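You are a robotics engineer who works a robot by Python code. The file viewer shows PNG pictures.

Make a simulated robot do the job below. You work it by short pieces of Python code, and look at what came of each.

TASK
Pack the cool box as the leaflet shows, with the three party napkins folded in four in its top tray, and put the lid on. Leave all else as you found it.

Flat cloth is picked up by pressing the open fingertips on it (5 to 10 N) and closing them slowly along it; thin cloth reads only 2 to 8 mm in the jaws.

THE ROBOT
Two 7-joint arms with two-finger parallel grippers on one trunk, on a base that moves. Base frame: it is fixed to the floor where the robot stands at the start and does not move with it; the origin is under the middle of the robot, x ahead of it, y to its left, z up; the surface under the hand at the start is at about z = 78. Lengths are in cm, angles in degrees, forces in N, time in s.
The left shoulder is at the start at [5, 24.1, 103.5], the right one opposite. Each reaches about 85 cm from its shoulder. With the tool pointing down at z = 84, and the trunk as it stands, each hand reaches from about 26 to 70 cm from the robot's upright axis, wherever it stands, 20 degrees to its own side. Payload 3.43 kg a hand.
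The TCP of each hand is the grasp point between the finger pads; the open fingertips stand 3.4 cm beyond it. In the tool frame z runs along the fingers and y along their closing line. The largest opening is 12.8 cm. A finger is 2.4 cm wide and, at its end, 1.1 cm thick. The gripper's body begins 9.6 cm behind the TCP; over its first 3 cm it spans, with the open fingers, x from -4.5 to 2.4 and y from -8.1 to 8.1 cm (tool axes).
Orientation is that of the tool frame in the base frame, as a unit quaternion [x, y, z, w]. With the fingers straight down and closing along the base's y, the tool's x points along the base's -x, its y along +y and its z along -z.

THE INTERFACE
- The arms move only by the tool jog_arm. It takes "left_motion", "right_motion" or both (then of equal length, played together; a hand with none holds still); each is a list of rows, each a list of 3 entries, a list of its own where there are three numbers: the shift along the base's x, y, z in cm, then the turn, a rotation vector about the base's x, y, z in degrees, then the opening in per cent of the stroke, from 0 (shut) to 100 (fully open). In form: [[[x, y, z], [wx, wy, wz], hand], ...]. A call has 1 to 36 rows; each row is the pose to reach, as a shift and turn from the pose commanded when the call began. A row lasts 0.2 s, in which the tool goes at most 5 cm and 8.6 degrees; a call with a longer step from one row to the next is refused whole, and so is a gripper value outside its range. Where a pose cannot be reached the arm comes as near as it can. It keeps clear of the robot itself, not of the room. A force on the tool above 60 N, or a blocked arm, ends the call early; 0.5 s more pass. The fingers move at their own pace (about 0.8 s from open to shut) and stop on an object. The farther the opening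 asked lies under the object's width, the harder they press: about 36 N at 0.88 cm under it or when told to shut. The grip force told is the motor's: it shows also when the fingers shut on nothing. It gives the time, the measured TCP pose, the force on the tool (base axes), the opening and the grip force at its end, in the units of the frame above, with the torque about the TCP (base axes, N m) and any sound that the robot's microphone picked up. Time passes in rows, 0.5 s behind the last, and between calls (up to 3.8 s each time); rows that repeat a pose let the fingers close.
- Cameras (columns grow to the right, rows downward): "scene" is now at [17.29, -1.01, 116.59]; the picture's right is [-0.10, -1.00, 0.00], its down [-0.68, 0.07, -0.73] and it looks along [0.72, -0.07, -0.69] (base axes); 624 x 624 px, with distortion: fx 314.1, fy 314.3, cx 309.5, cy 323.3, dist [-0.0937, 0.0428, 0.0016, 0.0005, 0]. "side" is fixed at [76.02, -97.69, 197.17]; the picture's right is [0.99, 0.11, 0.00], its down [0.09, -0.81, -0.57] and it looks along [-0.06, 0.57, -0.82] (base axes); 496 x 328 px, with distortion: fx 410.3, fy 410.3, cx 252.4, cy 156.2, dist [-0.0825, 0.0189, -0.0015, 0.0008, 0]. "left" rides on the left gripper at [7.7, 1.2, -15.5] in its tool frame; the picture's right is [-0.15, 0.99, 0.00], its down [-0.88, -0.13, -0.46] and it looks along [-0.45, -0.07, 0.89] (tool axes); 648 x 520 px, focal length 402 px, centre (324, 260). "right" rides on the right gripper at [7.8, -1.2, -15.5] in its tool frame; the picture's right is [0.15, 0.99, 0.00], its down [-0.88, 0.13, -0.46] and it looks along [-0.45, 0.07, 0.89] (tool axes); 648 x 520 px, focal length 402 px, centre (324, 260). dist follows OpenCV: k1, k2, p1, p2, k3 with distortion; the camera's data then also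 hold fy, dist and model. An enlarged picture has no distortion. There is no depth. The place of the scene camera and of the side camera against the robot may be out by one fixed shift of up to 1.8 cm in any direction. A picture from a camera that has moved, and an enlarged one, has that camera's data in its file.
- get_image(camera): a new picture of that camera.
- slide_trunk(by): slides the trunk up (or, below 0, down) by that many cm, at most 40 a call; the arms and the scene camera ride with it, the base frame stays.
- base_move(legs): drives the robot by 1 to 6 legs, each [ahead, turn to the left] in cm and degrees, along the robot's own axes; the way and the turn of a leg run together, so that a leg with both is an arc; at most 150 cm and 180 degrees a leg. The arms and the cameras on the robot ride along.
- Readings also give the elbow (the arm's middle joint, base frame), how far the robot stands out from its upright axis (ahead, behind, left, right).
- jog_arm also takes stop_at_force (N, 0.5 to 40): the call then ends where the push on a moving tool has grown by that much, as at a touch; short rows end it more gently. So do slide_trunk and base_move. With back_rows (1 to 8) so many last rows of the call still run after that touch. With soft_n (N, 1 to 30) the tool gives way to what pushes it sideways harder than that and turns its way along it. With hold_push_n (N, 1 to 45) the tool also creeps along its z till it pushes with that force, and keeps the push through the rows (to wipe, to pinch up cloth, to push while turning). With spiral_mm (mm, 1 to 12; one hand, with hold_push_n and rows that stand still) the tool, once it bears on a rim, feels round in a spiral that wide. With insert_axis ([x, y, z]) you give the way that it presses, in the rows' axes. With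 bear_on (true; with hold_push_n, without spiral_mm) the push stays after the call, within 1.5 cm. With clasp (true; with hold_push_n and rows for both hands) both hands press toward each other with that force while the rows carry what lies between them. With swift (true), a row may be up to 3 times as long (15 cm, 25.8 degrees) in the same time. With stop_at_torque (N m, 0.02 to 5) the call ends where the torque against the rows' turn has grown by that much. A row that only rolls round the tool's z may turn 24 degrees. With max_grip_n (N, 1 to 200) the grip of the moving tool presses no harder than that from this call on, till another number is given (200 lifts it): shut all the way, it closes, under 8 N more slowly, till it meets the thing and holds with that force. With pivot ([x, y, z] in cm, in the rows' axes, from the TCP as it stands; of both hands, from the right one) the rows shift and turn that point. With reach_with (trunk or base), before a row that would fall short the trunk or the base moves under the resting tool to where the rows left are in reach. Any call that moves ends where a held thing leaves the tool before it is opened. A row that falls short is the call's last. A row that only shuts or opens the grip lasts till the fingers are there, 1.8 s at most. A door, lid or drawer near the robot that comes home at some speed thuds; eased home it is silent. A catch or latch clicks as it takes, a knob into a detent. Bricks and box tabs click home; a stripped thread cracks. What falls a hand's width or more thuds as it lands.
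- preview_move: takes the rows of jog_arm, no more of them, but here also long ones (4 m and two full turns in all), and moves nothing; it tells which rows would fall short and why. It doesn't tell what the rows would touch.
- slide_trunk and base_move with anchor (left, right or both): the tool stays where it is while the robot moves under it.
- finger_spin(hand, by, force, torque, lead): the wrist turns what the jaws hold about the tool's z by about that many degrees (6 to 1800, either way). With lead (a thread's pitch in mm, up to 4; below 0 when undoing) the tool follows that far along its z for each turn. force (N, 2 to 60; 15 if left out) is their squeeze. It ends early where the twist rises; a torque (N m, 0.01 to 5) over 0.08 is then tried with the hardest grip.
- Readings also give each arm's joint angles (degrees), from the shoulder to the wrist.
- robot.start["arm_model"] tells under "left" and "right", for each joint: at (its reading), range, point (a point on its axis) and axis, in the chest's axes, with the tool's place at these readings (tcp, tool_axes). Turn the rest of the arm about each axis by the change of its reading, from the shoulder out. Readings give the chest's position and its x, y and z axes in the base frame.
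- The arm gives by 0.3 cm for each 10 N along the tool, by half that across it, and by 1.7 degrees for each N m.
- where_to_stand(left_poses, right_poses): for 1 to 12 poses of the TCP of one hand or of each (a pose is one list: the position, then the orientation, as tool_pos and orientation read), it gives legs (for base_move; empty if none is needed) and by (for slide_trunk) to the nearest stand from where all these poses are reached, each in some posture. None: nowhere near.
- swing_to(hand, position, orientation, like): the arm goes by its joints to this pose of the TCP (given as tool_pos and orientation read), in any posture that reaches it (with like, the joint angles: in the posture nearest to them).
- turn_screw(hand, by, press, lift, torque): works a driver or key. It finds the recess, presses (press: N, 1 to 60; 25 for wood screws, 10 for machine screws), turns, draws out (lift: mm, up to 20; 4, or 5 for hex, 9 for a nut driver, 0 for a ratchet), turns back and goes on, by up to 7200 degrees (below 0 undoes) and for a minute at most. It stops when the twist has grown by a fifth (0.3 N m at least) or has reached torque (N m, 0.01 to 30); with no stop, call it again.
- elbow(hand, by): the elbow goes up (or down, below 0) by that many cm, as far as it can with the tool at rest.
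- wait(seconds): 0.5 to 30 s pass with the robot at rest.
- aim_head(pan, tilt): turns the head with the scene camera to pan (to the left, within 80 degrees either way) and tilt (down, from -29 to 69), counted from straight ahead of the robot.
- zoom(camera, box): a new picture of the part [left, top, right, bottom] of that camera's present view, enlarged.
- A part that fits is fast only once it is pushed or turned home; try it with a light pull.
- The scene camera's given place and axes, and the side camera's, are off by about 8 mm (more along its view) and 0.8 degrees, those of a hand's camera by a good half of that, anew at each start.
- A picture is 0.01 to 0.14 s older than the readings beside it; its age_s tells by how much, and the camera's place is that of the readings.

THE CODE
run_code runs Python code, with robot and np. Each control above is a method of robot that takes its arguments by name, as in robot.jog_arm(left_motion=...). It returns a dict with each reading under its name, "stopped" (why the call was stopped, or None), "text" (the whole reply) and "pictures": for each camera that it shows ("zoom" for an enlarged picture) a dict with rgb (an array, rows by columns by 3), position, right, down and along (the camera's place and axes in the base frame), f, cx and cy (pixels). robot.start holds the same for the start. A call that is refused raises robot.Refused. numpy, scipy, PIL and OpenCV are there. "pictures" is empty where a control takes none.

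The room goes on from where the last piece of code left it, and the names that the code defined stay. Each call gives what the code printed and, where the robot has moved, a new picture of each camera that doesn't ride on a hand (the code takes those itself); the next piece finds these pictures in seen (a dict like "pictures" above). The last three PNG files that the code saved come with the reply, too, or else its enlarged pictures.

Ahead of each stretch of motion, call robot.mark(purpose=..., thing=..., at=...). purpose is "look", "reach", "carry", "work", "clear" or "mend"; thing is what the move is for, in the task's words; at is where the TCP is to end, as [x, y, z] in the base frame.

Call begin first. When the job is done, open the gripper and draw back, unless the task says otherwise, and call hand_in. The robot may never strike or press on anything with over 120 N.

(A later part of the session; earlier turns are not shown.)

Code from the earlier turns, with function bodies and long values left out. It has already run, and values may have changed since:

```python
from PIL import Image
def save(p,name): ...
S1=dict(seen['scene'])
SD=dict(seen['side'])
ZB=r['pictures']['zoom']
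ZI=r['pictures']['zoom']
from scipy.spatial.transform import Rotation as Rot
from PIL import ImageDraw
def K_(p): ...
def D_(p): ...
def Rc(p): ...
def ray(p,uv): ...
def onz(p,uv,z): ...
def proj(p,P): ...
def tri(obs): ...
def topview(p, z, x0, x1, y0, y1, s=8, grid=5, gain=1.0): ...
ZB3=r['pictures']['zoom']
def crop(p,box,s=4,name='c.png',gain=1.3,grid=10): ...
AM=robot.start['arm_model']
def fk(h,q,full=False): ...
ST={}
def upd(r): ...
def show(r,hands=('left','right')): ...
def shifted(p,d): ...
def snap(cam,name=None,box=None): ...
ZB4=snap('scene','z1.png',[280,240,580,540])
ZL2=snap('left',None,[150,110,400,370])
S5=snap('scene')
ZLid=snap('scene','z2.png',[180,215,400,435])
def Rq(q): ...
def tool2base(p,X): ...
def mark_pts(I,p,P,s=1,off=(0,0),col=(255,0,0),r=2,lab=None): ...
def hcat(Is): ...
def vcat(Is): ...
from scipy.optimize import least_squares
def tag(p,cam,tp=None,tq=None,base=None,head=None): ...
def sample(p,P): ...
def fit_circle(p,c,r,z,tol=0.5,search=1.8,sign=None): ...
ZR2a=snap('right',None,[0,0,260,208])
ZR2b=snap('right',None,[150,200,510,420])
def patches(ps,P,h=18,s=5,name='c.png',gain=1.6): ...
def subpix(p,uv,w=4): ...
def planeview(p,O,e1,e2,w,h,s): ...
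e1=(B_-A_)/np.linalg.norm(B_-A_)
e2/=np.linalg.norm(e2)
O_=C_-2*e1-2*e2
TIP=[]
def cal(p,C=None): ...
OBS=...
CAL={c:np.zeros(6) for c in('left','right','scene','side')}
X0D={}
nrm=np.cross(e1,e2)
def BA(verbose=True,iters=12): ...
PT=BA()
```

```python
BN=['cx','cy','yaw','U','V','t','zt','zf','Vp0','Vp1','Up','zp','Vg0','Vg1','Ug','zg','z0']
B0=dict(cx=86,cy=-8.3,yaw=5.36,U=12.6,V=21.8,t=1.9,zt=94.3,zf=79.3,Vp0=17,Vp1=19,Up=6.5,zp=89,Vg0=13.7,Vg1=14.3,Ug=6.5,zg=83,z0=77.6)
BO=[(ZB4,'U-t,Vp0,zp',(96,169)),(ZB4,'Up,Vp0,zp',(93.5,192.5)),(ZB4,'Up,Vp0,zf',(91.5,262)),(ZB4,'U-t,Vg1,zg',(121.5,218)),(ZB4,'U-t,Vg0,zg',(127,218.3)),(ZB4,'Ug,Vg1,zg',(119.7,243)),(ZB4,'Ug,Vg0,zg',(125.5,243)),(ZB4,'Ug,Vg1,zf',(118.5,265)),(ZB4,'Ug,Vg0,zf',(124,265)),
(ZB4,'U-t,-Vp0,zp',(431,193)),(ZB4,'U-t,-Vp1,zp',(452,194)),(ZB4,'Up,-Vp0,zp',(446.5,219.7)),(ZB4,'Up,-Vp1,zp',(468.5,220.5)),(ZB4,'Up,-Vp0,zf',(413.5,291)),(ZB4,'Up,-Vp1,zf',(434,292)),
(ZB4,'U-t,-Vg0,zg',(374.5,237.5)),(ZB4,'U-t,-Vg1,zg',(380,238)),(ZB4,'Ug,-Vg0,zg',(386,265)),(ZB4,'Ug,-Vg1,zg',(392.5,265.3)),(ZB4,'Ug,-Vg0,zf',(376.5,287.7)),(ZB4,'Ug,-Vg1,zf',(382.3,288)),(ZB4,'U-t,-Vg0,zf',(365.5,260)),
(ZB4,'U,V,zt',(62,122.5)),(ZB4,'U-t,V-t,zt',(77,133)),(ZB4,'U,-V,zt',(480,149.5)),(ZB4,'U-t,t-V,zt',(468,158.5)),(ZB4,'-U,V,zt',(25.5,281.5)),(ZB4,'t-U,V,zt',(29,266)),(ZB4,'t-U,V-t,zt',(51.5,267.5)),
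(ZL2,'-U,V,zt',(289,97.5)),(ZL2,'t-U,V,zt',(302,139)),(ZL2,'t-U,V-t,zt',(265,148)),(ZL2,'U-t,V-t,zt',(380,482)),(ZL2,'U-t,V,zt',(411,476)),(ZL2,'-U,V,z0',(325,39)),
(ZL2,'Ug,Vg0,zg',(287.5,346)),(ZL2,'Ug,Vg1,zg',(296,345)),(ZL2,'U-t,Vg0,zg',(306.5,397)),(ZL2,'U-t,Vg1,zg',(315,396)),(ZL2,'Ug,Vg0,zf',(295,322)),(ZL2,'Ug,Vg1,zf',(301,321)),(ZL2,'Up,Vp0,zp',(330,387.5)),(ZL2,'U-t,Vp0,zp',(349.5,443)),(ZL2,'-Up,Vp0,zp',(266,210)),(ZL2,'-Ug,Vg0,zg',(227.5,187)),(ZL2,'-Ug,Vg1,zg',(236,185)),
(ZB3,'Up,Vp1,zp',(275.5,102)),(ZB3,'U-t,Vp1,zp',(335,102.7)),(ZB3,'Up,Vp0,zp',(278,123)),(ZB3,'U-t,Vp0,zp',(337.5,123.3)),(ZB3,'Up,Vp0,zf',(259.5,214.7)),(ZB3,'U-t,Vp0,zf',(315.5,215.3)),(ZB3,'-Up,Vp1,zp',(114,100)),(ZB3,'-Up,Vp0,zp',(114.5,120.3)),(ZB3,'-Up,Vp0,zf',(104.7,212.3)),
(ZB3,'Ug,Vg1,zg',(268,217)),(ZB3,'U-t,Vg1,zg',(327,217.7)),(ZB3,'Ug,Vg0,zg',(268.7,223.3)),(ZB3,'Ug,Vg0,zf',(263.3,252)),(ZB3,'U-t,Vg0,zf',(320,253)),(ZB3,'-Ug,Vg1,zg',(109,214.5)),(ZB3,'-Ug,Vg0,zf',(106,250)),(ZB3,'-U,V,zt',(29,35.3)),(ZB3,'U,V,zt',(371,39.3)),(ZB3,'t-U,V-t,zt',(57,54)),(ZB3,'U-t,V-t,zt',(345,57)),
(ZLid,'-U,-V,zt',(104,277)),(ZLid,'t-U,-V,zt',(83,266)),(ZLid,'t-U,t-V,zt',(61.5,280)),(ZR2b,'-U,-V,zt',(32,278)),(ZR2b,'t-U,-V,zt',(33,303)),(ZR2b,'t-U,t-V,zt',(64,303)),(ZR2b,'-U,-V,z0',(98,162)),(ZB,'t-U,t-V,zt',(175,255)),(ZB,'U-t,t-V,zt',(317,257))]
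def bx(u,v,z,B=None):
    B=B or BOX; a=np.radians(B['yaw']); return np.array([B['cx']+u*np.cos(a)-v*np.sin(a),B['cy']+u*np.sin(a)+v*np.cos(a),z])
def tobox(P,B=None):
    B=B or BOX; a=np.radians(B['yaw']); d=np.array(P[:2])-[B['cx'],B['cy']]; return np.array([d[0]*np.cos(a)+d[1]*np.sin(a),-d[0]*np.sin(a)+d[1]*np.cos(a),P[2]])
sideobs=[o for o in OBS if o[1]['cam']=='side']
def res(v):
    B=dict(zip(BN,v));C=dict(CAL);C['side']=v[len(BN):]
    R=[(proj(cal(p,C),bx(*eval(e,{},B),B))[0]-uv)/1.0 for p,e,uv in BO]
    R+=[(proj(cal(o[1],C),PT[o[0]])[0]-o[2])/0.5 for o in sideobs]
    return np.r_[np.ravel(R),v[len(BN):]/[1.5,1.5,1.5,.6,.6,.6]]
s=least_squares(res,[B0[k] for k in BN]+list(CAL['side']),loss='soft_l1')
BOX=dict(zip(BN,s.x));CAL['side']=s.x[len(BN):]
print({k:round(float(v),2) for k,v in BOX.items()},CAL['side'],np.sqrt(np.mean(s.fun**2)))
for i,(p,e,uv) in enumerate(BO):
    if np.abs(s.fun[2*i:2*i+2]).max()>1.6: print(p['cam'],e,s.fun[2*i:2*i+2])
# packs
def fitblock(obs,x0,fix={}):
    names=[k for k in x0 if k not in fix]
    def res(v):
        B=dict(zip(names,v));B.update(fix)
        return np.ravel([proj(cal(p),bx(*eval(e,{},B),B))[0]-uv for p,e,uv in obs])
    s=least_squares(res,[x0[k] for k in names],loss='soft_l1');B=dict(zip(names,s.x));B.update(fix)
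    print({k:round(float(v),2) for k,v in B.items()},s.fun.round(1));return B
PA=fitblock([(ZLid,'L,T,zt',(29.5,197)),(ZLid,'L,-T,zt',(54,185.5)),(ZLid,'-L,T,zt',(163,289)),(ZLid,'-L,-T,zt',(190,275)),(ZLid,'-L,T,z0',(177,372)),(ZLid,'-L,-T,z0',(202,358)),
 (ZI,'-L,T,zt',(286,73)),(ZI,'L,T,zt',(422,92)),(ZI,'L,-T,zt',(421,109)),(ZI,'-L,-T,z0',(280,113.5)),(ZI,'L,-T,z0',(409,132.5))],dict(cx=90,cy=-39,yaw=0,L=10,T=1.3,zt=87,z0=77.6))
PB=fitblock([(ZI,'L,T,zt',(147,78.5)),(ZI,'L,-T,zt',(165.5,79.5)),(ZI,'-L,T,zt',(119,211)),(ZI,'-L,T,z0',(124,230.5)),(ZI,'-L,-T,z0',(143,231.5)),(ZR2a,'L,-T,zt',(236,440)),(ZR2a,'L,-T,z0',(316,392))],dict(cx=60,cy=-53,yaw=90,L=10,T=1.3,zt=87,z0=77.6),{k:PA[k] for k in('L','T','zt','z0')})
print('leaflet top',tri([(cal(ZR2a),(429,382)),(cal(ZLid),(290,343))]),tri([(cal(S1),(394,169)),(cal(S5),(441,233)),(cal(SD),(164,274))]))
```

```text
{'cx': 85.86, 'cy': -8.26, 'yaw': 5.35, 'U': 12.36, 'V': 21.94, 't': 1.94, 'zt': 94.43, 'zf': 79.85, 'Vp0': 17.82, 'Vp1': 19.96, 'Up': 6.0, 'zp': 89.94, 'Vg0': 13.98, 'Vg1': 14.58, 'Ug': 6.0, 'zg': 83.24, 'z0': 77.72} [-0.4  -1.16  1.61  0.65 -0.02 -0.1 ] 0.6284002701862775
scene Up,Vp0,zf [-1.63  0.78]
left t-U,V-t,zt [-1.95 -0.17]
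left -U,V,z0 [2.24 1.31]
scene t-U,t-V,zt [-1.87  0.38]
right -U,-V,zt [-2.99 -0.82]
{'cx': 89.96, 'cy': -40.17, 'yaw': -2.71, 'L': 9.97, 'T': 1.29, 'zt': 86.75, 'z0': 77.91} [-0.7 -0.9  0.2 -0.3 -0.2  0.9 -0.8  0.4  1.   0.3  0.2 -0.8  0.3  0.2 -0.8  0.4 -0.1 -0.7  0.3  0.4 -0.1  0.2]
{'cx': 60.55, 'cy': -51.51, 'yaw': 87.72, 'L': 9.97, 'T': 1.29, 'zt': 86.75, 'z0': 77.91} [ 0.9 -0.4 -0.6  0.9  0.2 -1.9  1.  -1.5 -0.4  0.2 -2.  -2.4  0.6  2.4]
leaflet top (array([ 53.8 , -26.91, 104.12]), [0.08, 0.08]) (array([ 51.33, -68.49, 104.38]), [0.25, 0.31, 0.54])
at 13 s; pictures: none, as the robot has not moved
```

```python
from scipy.spatial.transform import Slerp
R0=np.diag([-1.,1,-1])
def ori(yaw=0,tilt=0,lean=0):
    # yaw about z; tilt: fingers point ahead (about the closing line); lean: fingers point to the left
    return Rot.from_euler('z',yaw,degrees=True).as_matrix()@Rot.from_euler('y',-tilt,degrees=True).as_matrix()@Rot.from_euler('x',lean,degrees=True).as_matrix()@R0
def quat(R): return Rot.from_matrix(R).as_quat().round(5).tolist()
CMD={}
def meas(h): return np.array(ST[h+'_tool_pos'],float),Rq(ST[h+'_orientation'])
def sync(h):
    P,R=meas(h); CMD[h]=[P,R,CMD[h][2] if h in CMD else 12.8]
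sync('left');sync('right')
def ang(Ra,Rb): return np.degrees(Rot.from_matrix(Rb@Ra.T).magnitude())
def dense(h,wps,blend=4.0,start=None):
    W=[list(start or CMD[h])]
    for w in wps:
        w=list(w)+[None]*(3-len(w))
        W.append([np.array(W[-1][k] if w[k] is None else w[k],float) for k in range(3)])
    P=[];Q=[];G=[]
    for a,b in zip(W[:-1],W[1:]):
        n=max(2,int(max(np.linalg.norm(b[0]-a[0])/0.1,ang(a[1],b[1])/0.2,abs(b[2]-a[2])/0.5)))
        t=np.arange(n)/n
        P+=list(a[0]+t[:,None]*(b[0]-a[0]));G+=list(a[2]+t*(b[2]-a[2]));Q+=list(Slerp([0,1],Rot.from_matrix([a[1],b[1]]))(t).as_quat())
    P.append(W[-1][0]);G.append(float(W[-1][2]));Q.append(Rot.from_matrix(W[-1][1]).as_quat())
    P=np.array(P);G=np.array(G,float);Q=np.array(Q)
    for i in range(1,len(Q)):
        if Q[i]@Q[i-1]<0:Q[i]=-Q[i]
    k=int(blend/0.1)
    if k>0:
        def sm(A):
            C=np.cumsum(np.r_[A[:1]*0,A],0);i=np.arange(len(A));r=np.minimum(np.minimum(i,len(A)-1-i),k)
            return (C[i+r+1]-C[i-r])/(2*r+1)[:,None]
        P=sm(P);Q=sm(Q);Q/=np.linalg.norm(Q,axis=1)[:,None]
    return P,Q,G
def cost(D,v,w):
    P,Q,G=D;dp=np.linalg.norm(np.diff(P,axis=0),axis=1);da=np.degrees((Rot.from_quat(Q[1:])*Rot.from_quat(Q[:-1]).inv()).magnitude())
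    return np.r_[0,np.cumsum(np.maximum(np.maximum(dp/v,da/w),1e-6))]
def timing(C,n,ein,eout):
    t=np.linspace(0,n,400);vel=np.ones(400)
    if ein:vel=np.minimum(vel,0.15+t/ein)
    if eout:vel=np.minimum(vel,0.1+(n-t)/eout)
    s=np.r_[0,np.cumsum((vel[1:]+vel[:-1])/2)];return np.interp(np.arange(1,n+1),t,s/s[-1])*C
def plan(paths,v=4.2,w=7.8,blend=4.0,ein=1.5,eout=2.5,hold=0,nmin=1):
    D={h:dense(h,p,blend) for h,p in paths.items()};C={h:cost(D[h],v,w) for h in D}
    Cm=max(c[-1] for c in C.values());n=max(nmin,int(np.ceil(Cm)))
    while np.diff(np.r_[0,timing(Cm,n,ein,eout)]).max()>1.0:n+=1
    out={}
    for h in D:
        s=timing(C[h][-1],n,ein,eout);f=np.interp(s,C[h],np.arange(len(C[h])));P,Q,G=D[h];i=np.arange(len(P))
        L=[]
        for x in f:
            q=np.array([np.interp(x,i,Q[:,k]) for k in range(4)])
            L.append([np.array([np.interp(x,i,P[:,k]) for k in range(3)]),Rq(q),float(np.interp(x,i,G))])
        out[h]=L+[L[-1]]*hold
    return out
def rows(h,L):
    P0,R0_,_=CMD[h]
    return [[(P-P0).round(3).tolist(),np.degrees(Rot.from_matrix(R@R0_.T).as_rotvec()).round(3).tolist(),float(np.clip(round(g/12.8*100,1),0,100))] for P,R,g in L]
def prev(paths,**kw):
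    pl_=plan(paths,**kw);n=len(next(iter(pl_.values())));idx=np.unique(np.linspace(0,n-1,min(n,36)).round().astype(int))
    r=robot.preview_move(**{h+'_motion':rows(h,[L[i] for i in idx]) for h,L in pl_.items()});print(n,'rows:',r['text']);return r
def play(pl_,quiet=False,**kw):
    n=len(next(iter(pl_.values())));k=int(np.ceil(n/36));m=int(np.ceil(n/k))
    for a in range(0,n,m):
        part={h:L[a:a+m] for h,L in pl_.items()}
        r=robot.jog_arm(**{h+'_motion':rows(h,L) for h,L in part.items()},**kw);upd(r)
        for h,L in part.items():
            CMD[h]=[L[-1][0].copy(),L[-1][1].copy(),L[-1][2]]
            if r['stopped'] or 'hold_push_n' in kw or 'soft_n' in kw: sync(h)
        if r['stopped']:break
    if not quiet or r['stopped']:
        show(r,tuple(pl_))
        for h in pl_:
            P,R=meas(h);print('    err',h,P-CMD[h][0],round(ang(R,CMD[h][1]),2))
    return r
def go(paths,v=4.2,w=7.8,blend=4.0,ein=1.5,eout=2.5,hold=0,nmin=1,quiet=False,**kw):
    return play(plan(paths,v,w,blend,ein,eout,hold,nmin),quiet,**kw)
def grip(hs,g,n=1,**kw):
    if isinstance(hs,str):hs=[hs]
    return play({h:[[CMD[h][0],CMD[h][1],g]]*n for h in hs},**kw)
def tcp_for(G,R,d): return np.array(G,float)-R[:,2]*d
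up=lambda z:np.array([0,0,z],float)
# own IK, to see joint margins
def chestT():
    return np.array(ST['chest position'],float),np.array(ST['chest axes'],float).T
def ik(h,P,R,q0=None,chest=None,wq=0.02):
    c,A=chest or chestT();Pl=A.T@(np.array(P)-c);Rl=A.T@R
    lo,hi=np.array(AM[h]['range']).T;q0=np.clip(np.array(ST[h+'_joint angles'] if q0 is None else q0,float),lo+1,hi-1)
    def res(q):
        p,r=fk(h,q);return np.r_[(p-Pl)*5,np.degrees(Rot.from_matrix(r@Rl.T).as_rotvec())*2,(q-q0)*wq*0.1]
    s=least_squares(res,q0,bounds=(lo,hi));p,r,pts,_=fk(h,s.x,True)
    return s.x,round(float(np.linalg.norm(p-Pl)),2),round(ang(r,Rl),1),(pts[3]@A.T+c),round(float(np.linalg.norm(pts[5]-pts[1])),1)
RA=ori(PA['yaw'],24);GA=np.array([PA['cx'],PA['cy'],84.9]);TA=tcp_for(GA,RA,1.8)
RS=ori(BOX['yaw'],24);TS=tcp_for(bx(0,16.2,86.9),RS,1.8)
print(TA,ik('right',TA,RA));print(TS,ik('right',TS,RS),ik('right',TS+up(17),RS))
prev({'right':[(TA+up(12),RA,6),(TA,),(TA+up(19),),(TS+up(17),RS),(TS,)]})
HC=np.mean([PT['r%d'%i] for i in range(6)],0);print(HC)
for t in (12,18):
    Rh=ori(87.95,t);Th=tcp_for([HC[0],HC[1],82],Rh,2);print('R holder',t,ik('right',Th,Rh))
    prev({'right':[(Th+up(15),Rh),(Th,)]})
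Rh=ori(87.95,25);Th=tcp_for([HC[0],HC[1],82],Rh,2);Rb=ori(5.35,25);Tb=tcp_for(bx(0,0,84),Rb,2)
print(ik('left',Th,Rh),ik('left',Tb,Rb),ik('left',Tb+up(17),Rb))
prev({'left':[(Th+up(15),Rh),(Th,),(Th+up(20),),(Tb+up(17),Rb),(Tb,)]})
```

```text
[ 89.23 -40.13  86.54] (array([  95.15,   37.11, -121.48,   49.56,  -73.13,   48.16, -166.97]), 0.0, np.float64(0.0), array([ 50.92, -41.58, 116.81]), 57.1)
[83.62  7.8  88.54] (array([  97.97,  -15.45, -124.84,   43.6 ,  -76.97,   56.11, -125.29]), 0.0, np.float64(0.0), array([ 54.59, -14.41, 118.49]), 58.1) (array([ 113.26,  -15.7 , -117.31,   37.76,  -66.79,   71.55, -135.12]), 0.0, np.float64(0.0), array([ 52.61, -14.14, 126.3 ]), 59.0)
34 rows: every row is in reach
[52.87 25.12 79.81]
R holder 12 (array([  82.63,  -23.  ,  -99.68,   71.1 ,  -96.48,   69.05, -172.  ]), 0.26, np.float64(0.9), array([ 52.78, -10.32, 111.65]), 52.0)
17 rows: right hand would fall short: row 12, 13, 14, 15, 16, 17 (row 12: the arm would meet the robot's body; short by 2.7 cm and 5.0 degrees; no clear posture reaches the last pose from here; it does with the tool turned by [11.0, 10.0, 2.0] degrees about the base axes; with reach_with the robot looks for a place from which the rows are in reach)
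R holder 18 (array([  96.47,  -22.78, -113.43,   76.33,  -80.06,   48.69, -171.35]), 0.0, np.float64(0.0), array([ 53.06, -10.55, 117.9 ]), 50.4)
17 rows: right hand would fall short: row 15, 16, 17 (row 15: the arm would meet the robot's body; short by 2.0 cm and 0.0 degrees; no clear posture reaches the last pose from here; it does with the tool turned by [11.0, 10.0, 3.0] degrees about the base axes; with reach_with the robot looks for a place from which the rows are in reach)
(array([ 105.68,   32.82, -129.76,  127.46,  -98.33,   82.48,    0.52]), 0.0, np.float64(0.0), array([ 51.67,  39.5 , 121.57]), 30.6) (array([  88.07,  -23.  , -121.25,   24.95,  -84.41,   61.32, -121.36]), 0.0, np.float64(0.0), array([ 53.16,  10.3 , 113.57]), 60.4) (array([ 106.89,  -23.  , -119.51,   24.39,  -70.29,   74.32, -128.5 ]), 0.0, np.float64(0.0), array([ 52.28,  10.27, 122.69]), 60.5)
35 rows: left hand would fall short: row 31, 32, 33, 34, 35 (row 31: the arm would meet the robot's body; short by 3.0 cm and 2.0 degrees; no clear posture reaches the last pose from here; it does with the base 10.0 cm ahead and 0.0 to the left; it does with the tool turned by [-9.0, -11.0, -4.0] degrees about the base axes; with reach_with the robot looks for a place from which the rows are in reach)
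at 13 s; pictures: scene, side
```

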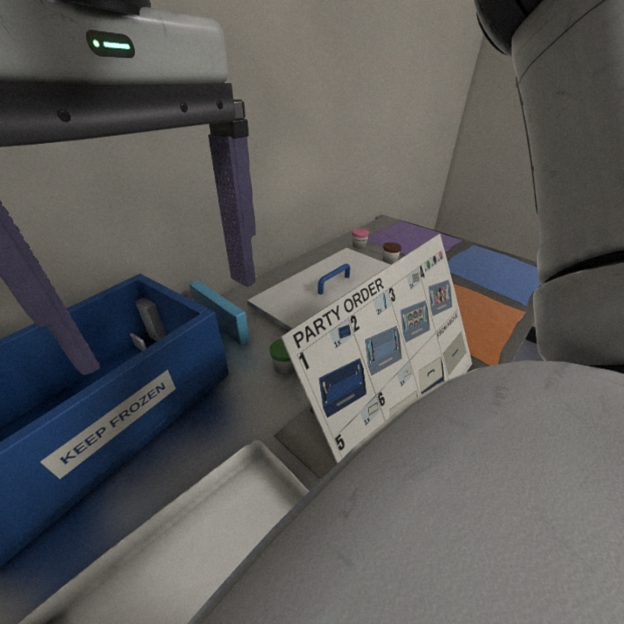

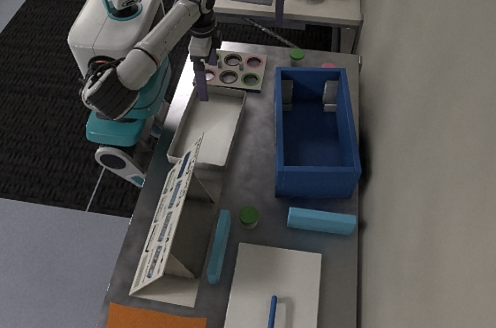

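```python
import re
def reach(h,P,R,via=12):
    P0,R0_,g=CMD[h]
    L=plan({h:[(np.array(P)+up(via),R),(P,)]},v=8,w=15,ein=0,eout=0)[h]
    r=robot.preview_move(**{h+'_motion':rows(h,L[:36])});t=r['text']
    return 'ok' if 'every row' in t else t[:230]
for t in (22,25,28,32):
    Rh=ori(87.95,t);Th=tcp_for([HC[0],HC[1],82],Rh,2);print('R holder',t,ik('right',Th,Rh)[0],reach('right',Th,Rh))
for t in (28,32,36):
    Rb=ori(5.35,t);Tb=tcp_for(bx(0,0,84),Rb,2);print('L box',t,ik('left',Tb,Rb)[0],reach('left',Tb,Rb))
for nm,u,v in (('back-left',5,8.8),('front-left',-5,8.8),('front-mid',-5,0)):
  for yw,t in ((-20,18),(-25,25),(-35,22),(-35,30)):
    R=ori(yw,t);T=tcp_for(bx(u,v,85.3),R,2.3);k=ik('left',T,R);print(nm,yw,t,k[0][1],k[4],reach('left',T,R)[:120])
```

```text
R holder 22 [  96.1   -19.86 -113.83   80.48  -83.88   43.98 -168.6 ] ok
R holder 25 [  95.71  -17.8  -114.28   83.27  -87.08   40.47 -166.36] ok
R holder 28 [  95.2   -15.85 -114.83   85.8   -90.7    37.04 -163.9 ] ok
R holder 32 [  94.18  -13.31 -115.52   88.78  -96.43   32.77 -160.15] ok
L box 28 [  93.03  -22.64 -133.25   33.25  -76.46   55.33 -114.45] left hand would fall short: row 6 (row 6: the arm would meet the robot's body; short by 1.0 cm and 0.0 degrees; another posture of the arm reaches the last pose; with reach_with the robot looks for a place from which the rows are 
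L box 32 [  95.14  -21.38 -134.28   40.77  -83.03   52.37 -105.45] ok
L box 36 [  96.16  -20.61 -134.59   46.32  -90.86   51.    -96.84] ok
back-left -20 18 -12.074781849951357 60.9 ok
back-left -25 25 -0.3108445063322923 58.1 ok
back-left -35 22 3.2742678445390805 58.2 left hand would fall short: row 4, 5, 6 (row 4: joint 7 at its end (1 is at the shoulder); short by 0.6 cm and 1.0 degre
back-left -35 30 6.437989567666829 56.8 ok
front-left -20 18 4.759385956755112 52.0 ok
front-left -25 25 10.023981212100287 49.2 ok
front-left -35 22 10.536397678881281 50.6 ok
front-left -35 30 15.912910530758552 47.7 ok
front-mid -20 18 -11.620054402882891 56.9 ok
front-mid -25 25 -6.115359262604041 54.0 ok
front-mid -35 22 -5.184000026870883 55.1 ok
front-mid -35 30 -0.1534850699510121 52.1 ok
at 13 s; pictures: scene, side
```

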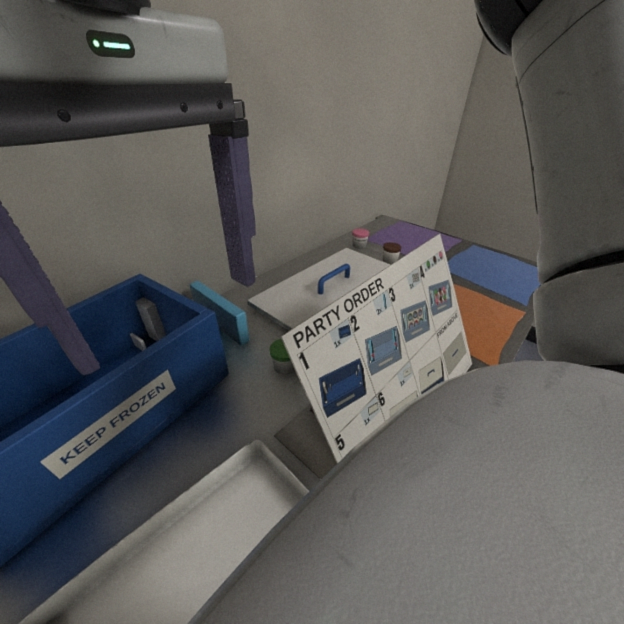

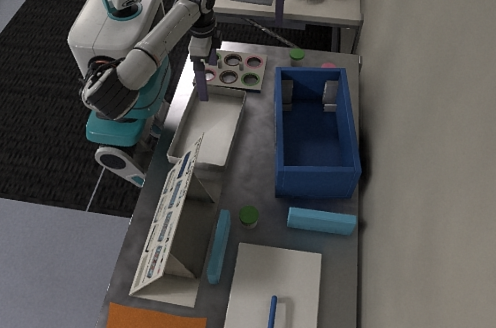

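```python
robot.mark(purpose='reach',thing='ice pack',at=TA.round(1).tolist())
upd(robot.aim_head(pan=-6,tilt=42))
RL=ori(-20,22)
r=go({'right':[(TA+up(10),RA,6.0)],'left':[([76,36,108],RL,9.0)]})
RAh=snap('right','r.png'); LH=snap('left','l.png')
```

```text
t 17.7 stopped: None base [20.52, -0.17, -0.2] chest [20.31, -0.03, 115.53]
  right pos [89.18, -40.11, 96.52] q [0.022, 0.977, -0.006, 0.21] F [-0.3, 0.6, -0.7] T [-0.09, -0.08, -0.05] w 5.91 gf 0.1 
     J [103.1, 39.9, -113.7, 52.7, -78.7, 60.6, -166.0] elbow [49.7, -42.7, 120.4]
  left pos [75.86, 35.81, 108.11] q [0.168, 0.968, -0.031, 0.187] F [2.6, -0.5, 0.6] T [-0.06, 0.21, 0.08] w 9.0 gf 0.0 
     J [105.2, 61.0, -84.8, 87.2, -86.4, 87.2, -172.3] elbow [41.6, 50.2, 120.1]
  TEXT: left joints allow a turn about the tool's z of: [0.0, -340.0] | right joints allow a turn about the tool's z of: [340.0, 0.0] | stops so far: 1
    err right [-0.05  0.02 -0.02] 0.32
    err left [-0.14 -0.19  0.11] 0.41
at 18 s; pictures: scene, side, r.png, l.png
```

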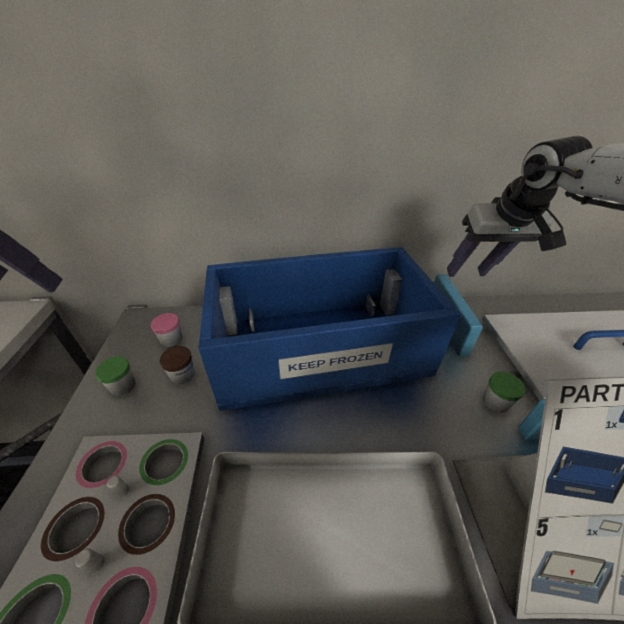

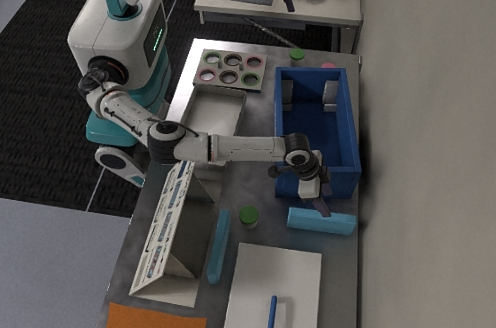

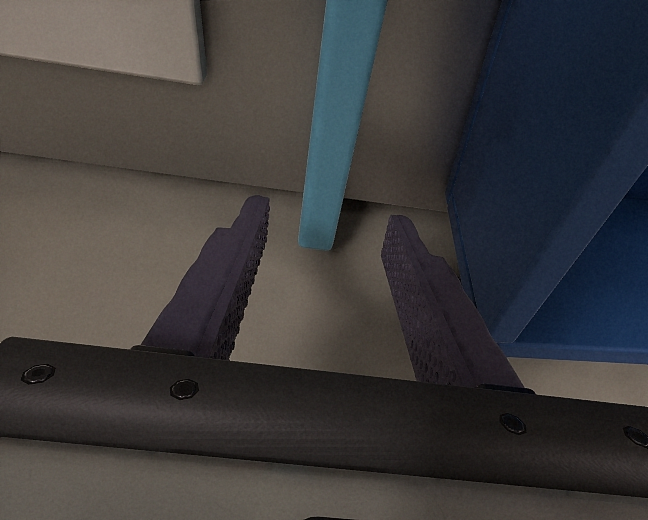

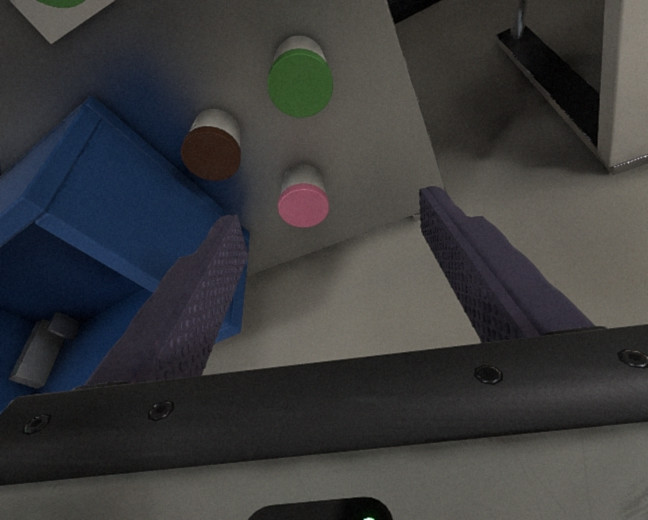

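```python
def img(p,gain=1.5,s=1):
    I=Image.fromarray(np.clip(p['rgb']*float(gain),0,255).astype(np.uint8))
    return I.resize((I.size[0]*s,I.size[1]*s),Image.BICUBIC) if s!=1 else I
def seg(I,p,A,B,col=(255,255,0),s=1):
    uv=proj(p,np.linspace(A,B,25));uv=uv[uv[:,0]>-9000]
    if len(uv)>1: ImageDraw.Draw(I).line([tuple((x+.5)*s-.5) for x in uv],fill=col,width=1)
def cuboid(I,p,B,u0,u1,v0,v1,z0,z1,col=(255,255,0),s=1,toponly=False):
    c=[(u0,v0),(u1,v0),(u1,v1),(u0,v1)]
    for i in range(4):
        a,b=c[i],c[(i+1)%4]
        seg(I,p,bx(*a,z1,B),bx(*b,z1,B),col,s)
        if not toponly: seg(I,p,bx(*a,z0,B),bx(*b,z0,B),col,s);seg(I,p,bx(*a,z0,B),bx(*a,z1,B),col,s)
def drawbox(I,p,s=1):
    B=BOX;U,V,t=B['U'],B['V'],B['t']
    cuboid(I,p,B,-U,U,-V,V,B['z0'],B['zt'],s=s,toponly=True);cuboid(I,p,B,t-U,U-t,t-V,V-t,B['zf'],B['zt'],s=s,toponly=True)
    for a in(1,-1):
        for b in(1,-1):
            cuboid(I,p,B,a*B['Up'],a*(U-t),b*B['Vp0'],b*B['Vp1'],B['zf'],B['zp'],(255,0,0),s,True)
            cuboid(I,p,B,a*B['Ug'],a*(U-t),b*B['Vg0'],b*B['Vg1'],B['zf'],B['zg'],(0,255,0),s,True)
S6=snap('scene');ZA=snap('scene',None,[410,260,520,370])
p=cal(RAh);I=img(p,1.5,2);cuboid(I,p,PA,-PA['L'],PA['L'],-PA['T'],PA['T'],PA['z0'],PA['zt'],s=2);drawbox(I,p,2);I.save('a.png')
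p=cal(ZA);I=img(p);cuboid(I,p,PA,-PA['L'],PA['L'],-PA['T'],PA['T'],PA['z0'],PA['zt']);drawbox(I,p);I.save('b.png')
for uv in [(325.5,0),(386,0),(298,246),(332,250)]: print(tobox(onz(cal(RAh),uv,86.6),PA))
```

```text
[-7.22 -1.57 86.6 ]
[-7.64  1.16 86.6 ]
[10.22 -1.34 86.6 ]
[10.15  1.38 86.6 ]
at 18 s; pictures: a.png, b.png
```

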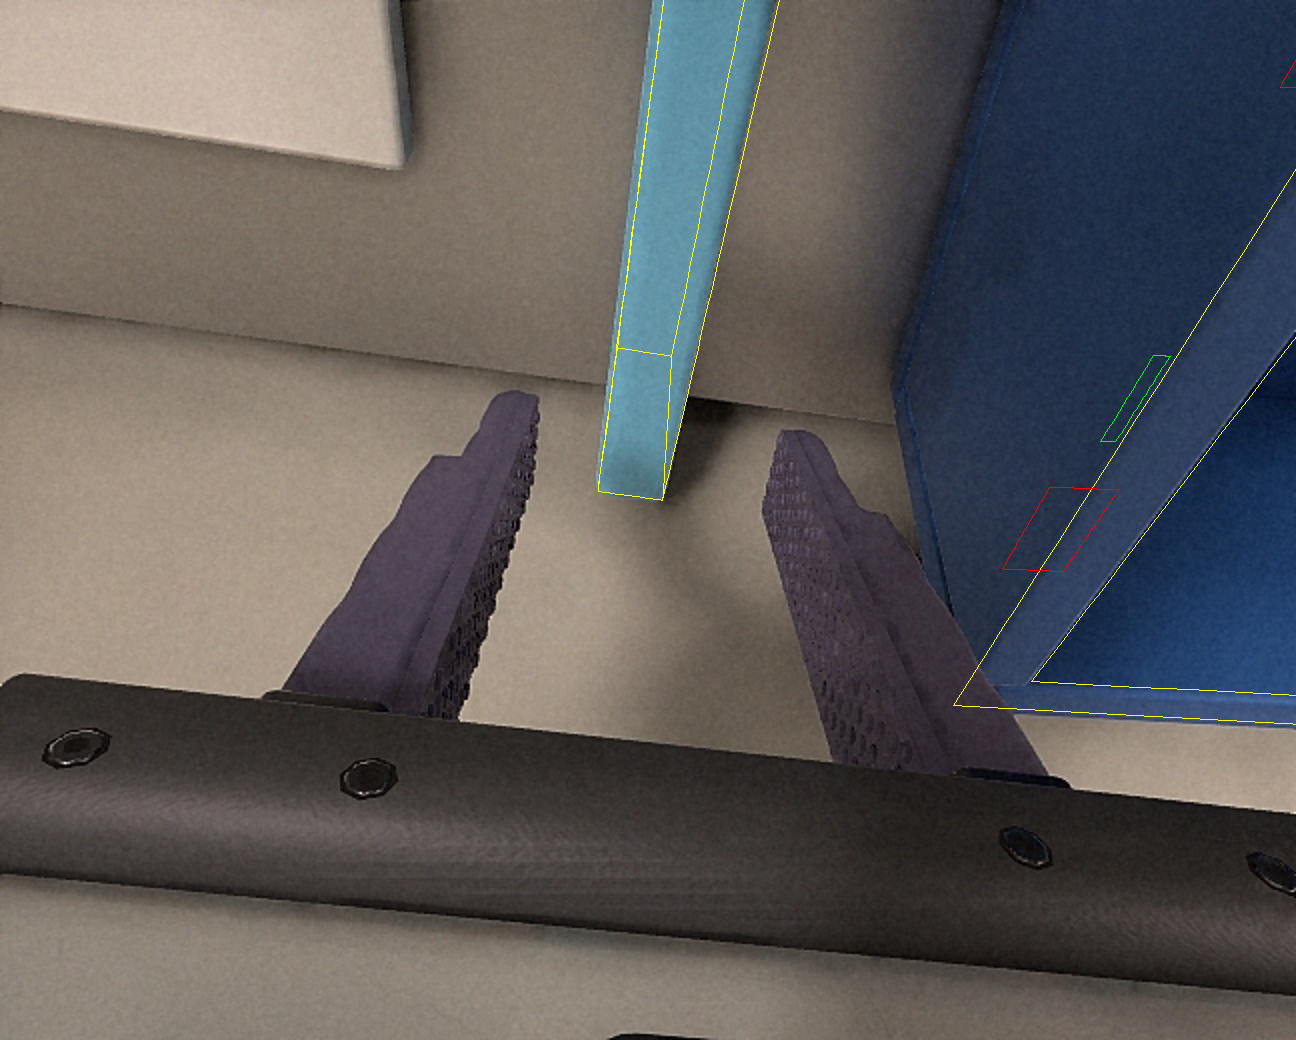

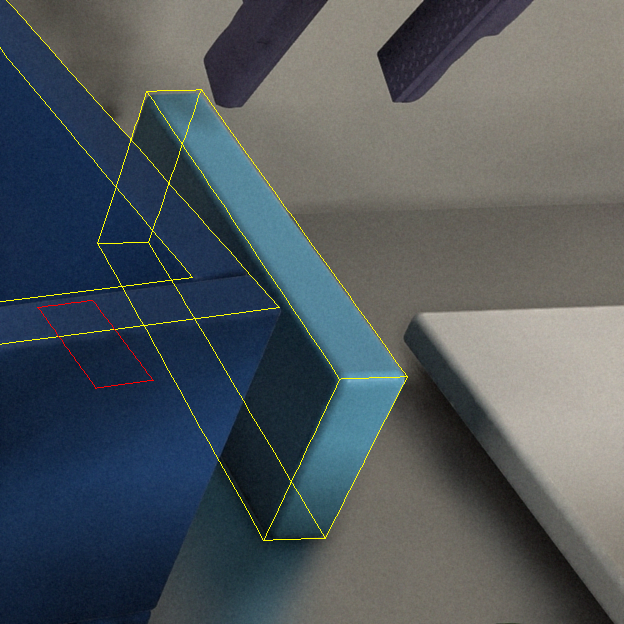

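```python
PA['yaw']=-2.1;PA['cy']=-40.27;PA['cx']=90.0
RA=ori(PA['yaw'],24);GA=np.array([PA['cx'],PA['cy'],84.9]);TA=tcp_for(GA,RA,1.8)
robot.mark(purpose='reach',thing='ice pack',at=TA.round(1).tolist())
go({'right':[(TA,RA,4.6)]},v=3)
grip('right',0,max_grip_n=200)
RAg=snap('right','r.png')
```

```text
t 19.1 stopped: None base [20.52, -0.17, -0.2] chest [20.31, -0.04, 115.63]
  right pos [89.25, -40.23, 86.47] q [0.018, 0.978, -0.006, 0.21] F [0.8, -0.8, 0.4] T [0.14, 0.13, 0.2] w 4.71 gf 0.1 
     J [92.5, 38.3, -115.2, 49.6, -78.4, 49.8, -166.9] elbow [50.6, -42.0, 115.9]
  TEXT: right joints allow a turn about the tool's z of: [340.0, 0.0] | stops so far: 1
    err right [-0.02  0.01 -0.07] 0.35
t 20.1 stopped: None base [20.52, -0.17, -0.2] chest [20.31, -0.04, 115.63]
  right pos [89.27, -40.23, 86.5] q [0.017, 0.977, -0.005, 0.21] F [0.5, -0.9, 1.3] T [0.06, 0.58, 0.13] w 2.76 gf 36.1 
     J [92.5, 38.3, -115.1, 49.5, -78.4, 49.9, -167.0] elbow [50.7, -42.0, 115.9]
  TEXT: right joints allow a turn about the tool's z of: [340.0, 0.0] | stops so far: 1
    err right [ 0.    0.01 -0.04] 0.31
at 20 s; pictures: scene, side, r.png
```

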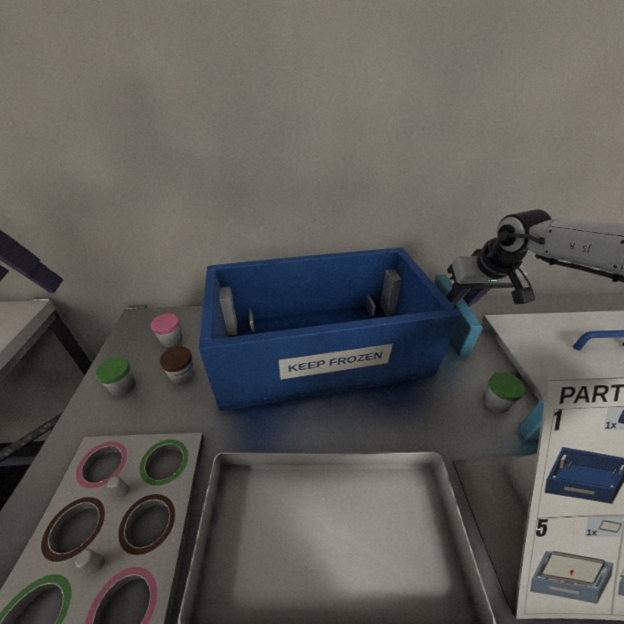

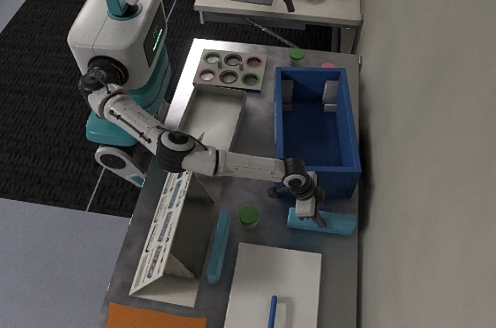

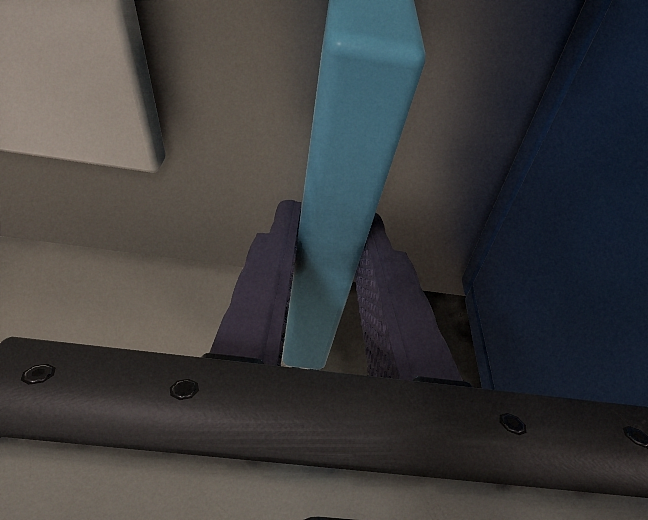

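```python
robot.mark(purpose='carry',thing='ice pack',at=TS.round(1).tolist())
ZAg=snap('scene',None,[410,250,530,370])
pl_=plan({'right':[(TA+up(19.5)+[-1,0,0],),(TS+up(17.5),RS),(TS+up(15.8),)]},blend=3)
print([ (L[0].round(1).tolist()) for L in pl_['right']])
play(pl_)
RSh=snap('right','r.png');ZS=snap('scene','z.png',[170,170,350,350])
```

```text
[[89.2, -40.2, 88.5], [89.0, -40.2, 92.5], [88.7, -40.2, 96.7], [88.5, -40.2, 100.8], [88.3, -39.8, 104.8], [87.9, -36.2, 106.0], [87.5, -32.1, 106.0], [87.1, -28.0, 106.0], [86.7, -23.9, 106.0], [86.3, -19.8, 106.0], [85.9, -15.7, 106.0], [85.5, -11.6, 106.0], [85.1, -7.5, 106.0], [84.7, -3.4, 106.0], [84.3, 0.7, 106.0], [83.9, 4.8, 106.0], [83.6, 7.6, 105.5], [83.6, 7.8, 104.3]]
t 24.7 stopped: None base [20.52, -0.17, -0.2] chest [20.35, -0.03, 115.57]
  right pos [83.64, 7.73, 104.39] q [-0.045, 0.977, 0.011, 0.209] F [1.1, -0.8, -3.8] T [0.08, 0.24, 0.15] w 2.76 gf 36.0 
     J [109.3, -13.5, -108.5, 40.1, -78.1, 73.5, -132.4] elbow [53.5, -15.2, 124.8]
  TEXT: right joints allow a turn about the tool's z of: [230.0, -40.0] | stops so far: 1
    err right [ 0.02 -0.07  0.05] 0.22
at 25 s; pictures: scene, side, r.png, z.png
```

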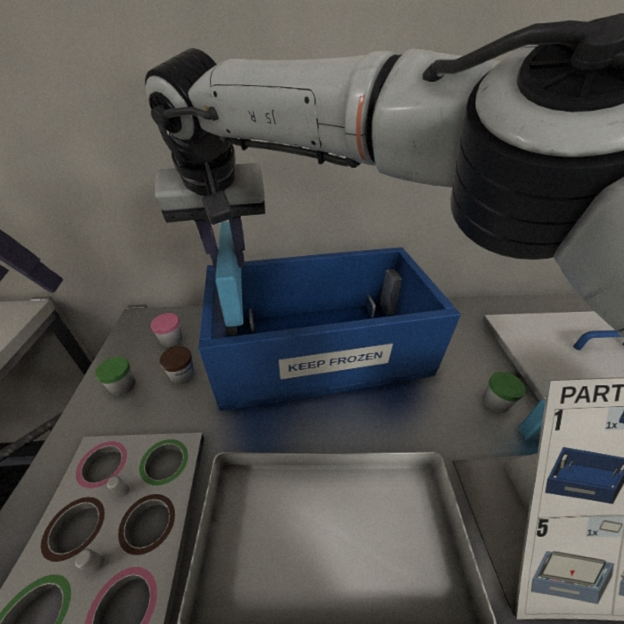

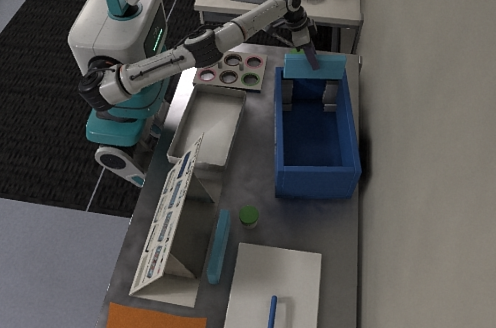

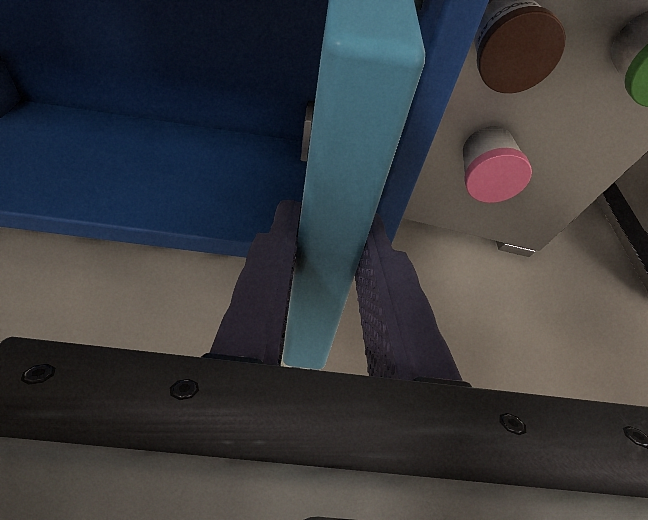

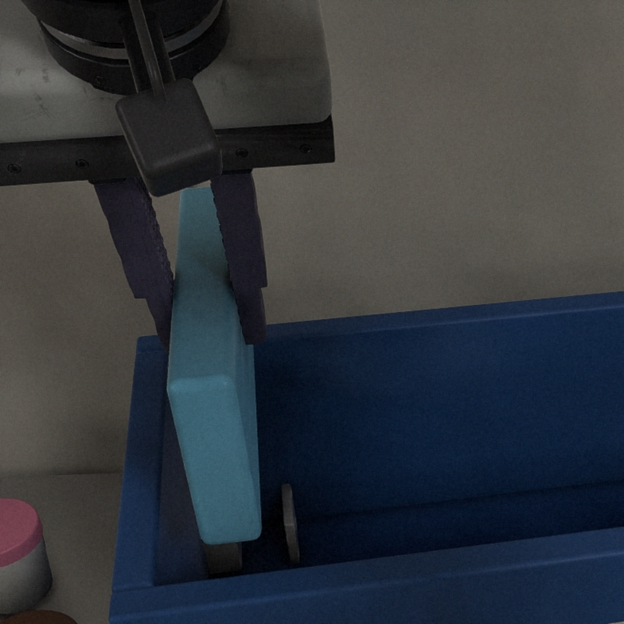

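```python
ZSs=snap('side',None,[270,40,370,106])
def heldframe(h,Pg,Rg):
    P,R=meas(h); Rr=R@Rg.T
    return lambda X:P+Rr@(np.array(X)-Pg)
def cub2(I,p,f,B,u0,u1,v0,v1,z0,z1,col=(0,255,255),s=1):
    c=[(u0,v0),(u1,v0),(u1,v1),(u0,v1)]
    for i in range(4):
        a,b=c[i],c[(i+1)%4]
        seg(I,p,f(bx(*a,z1,B)),f(bx(*b,z1,B)),col,s);seg(I,p,f(bx(*a,z0,B)),f(bx(*b,z0,B)),col,s);seg(I,p,f(bx(*a,z0,B)),f(bx(*a,z1,B)),col,s)
fA=heldframe('right',RAg['tp'],Rq(RAg['tq']))
for p,n,s in((ZSs,'a',2),(ZS,'b',2),(RSh,'c',2)):
    p=cal(p);I=img(p,1.8,s);cub2(I,p,fA,PA,-10,10,-1.4,1.4,77.85,86.85,(255,0,255),s);drawbox(I,p,s);I.save(n+'.png')
for u in(-10,10):
    for z in (77.85,86.85):print(tobox(fA(bx(u,0,z,PA))))
```

```text
[-10.    16.18  95.76]
[ -9.98  16.13 104.76]
[10.   16.14 95.72]
[ 10.02  16.09 104.72]
at 25 s; pictures: a.png, b.png, c.png
```

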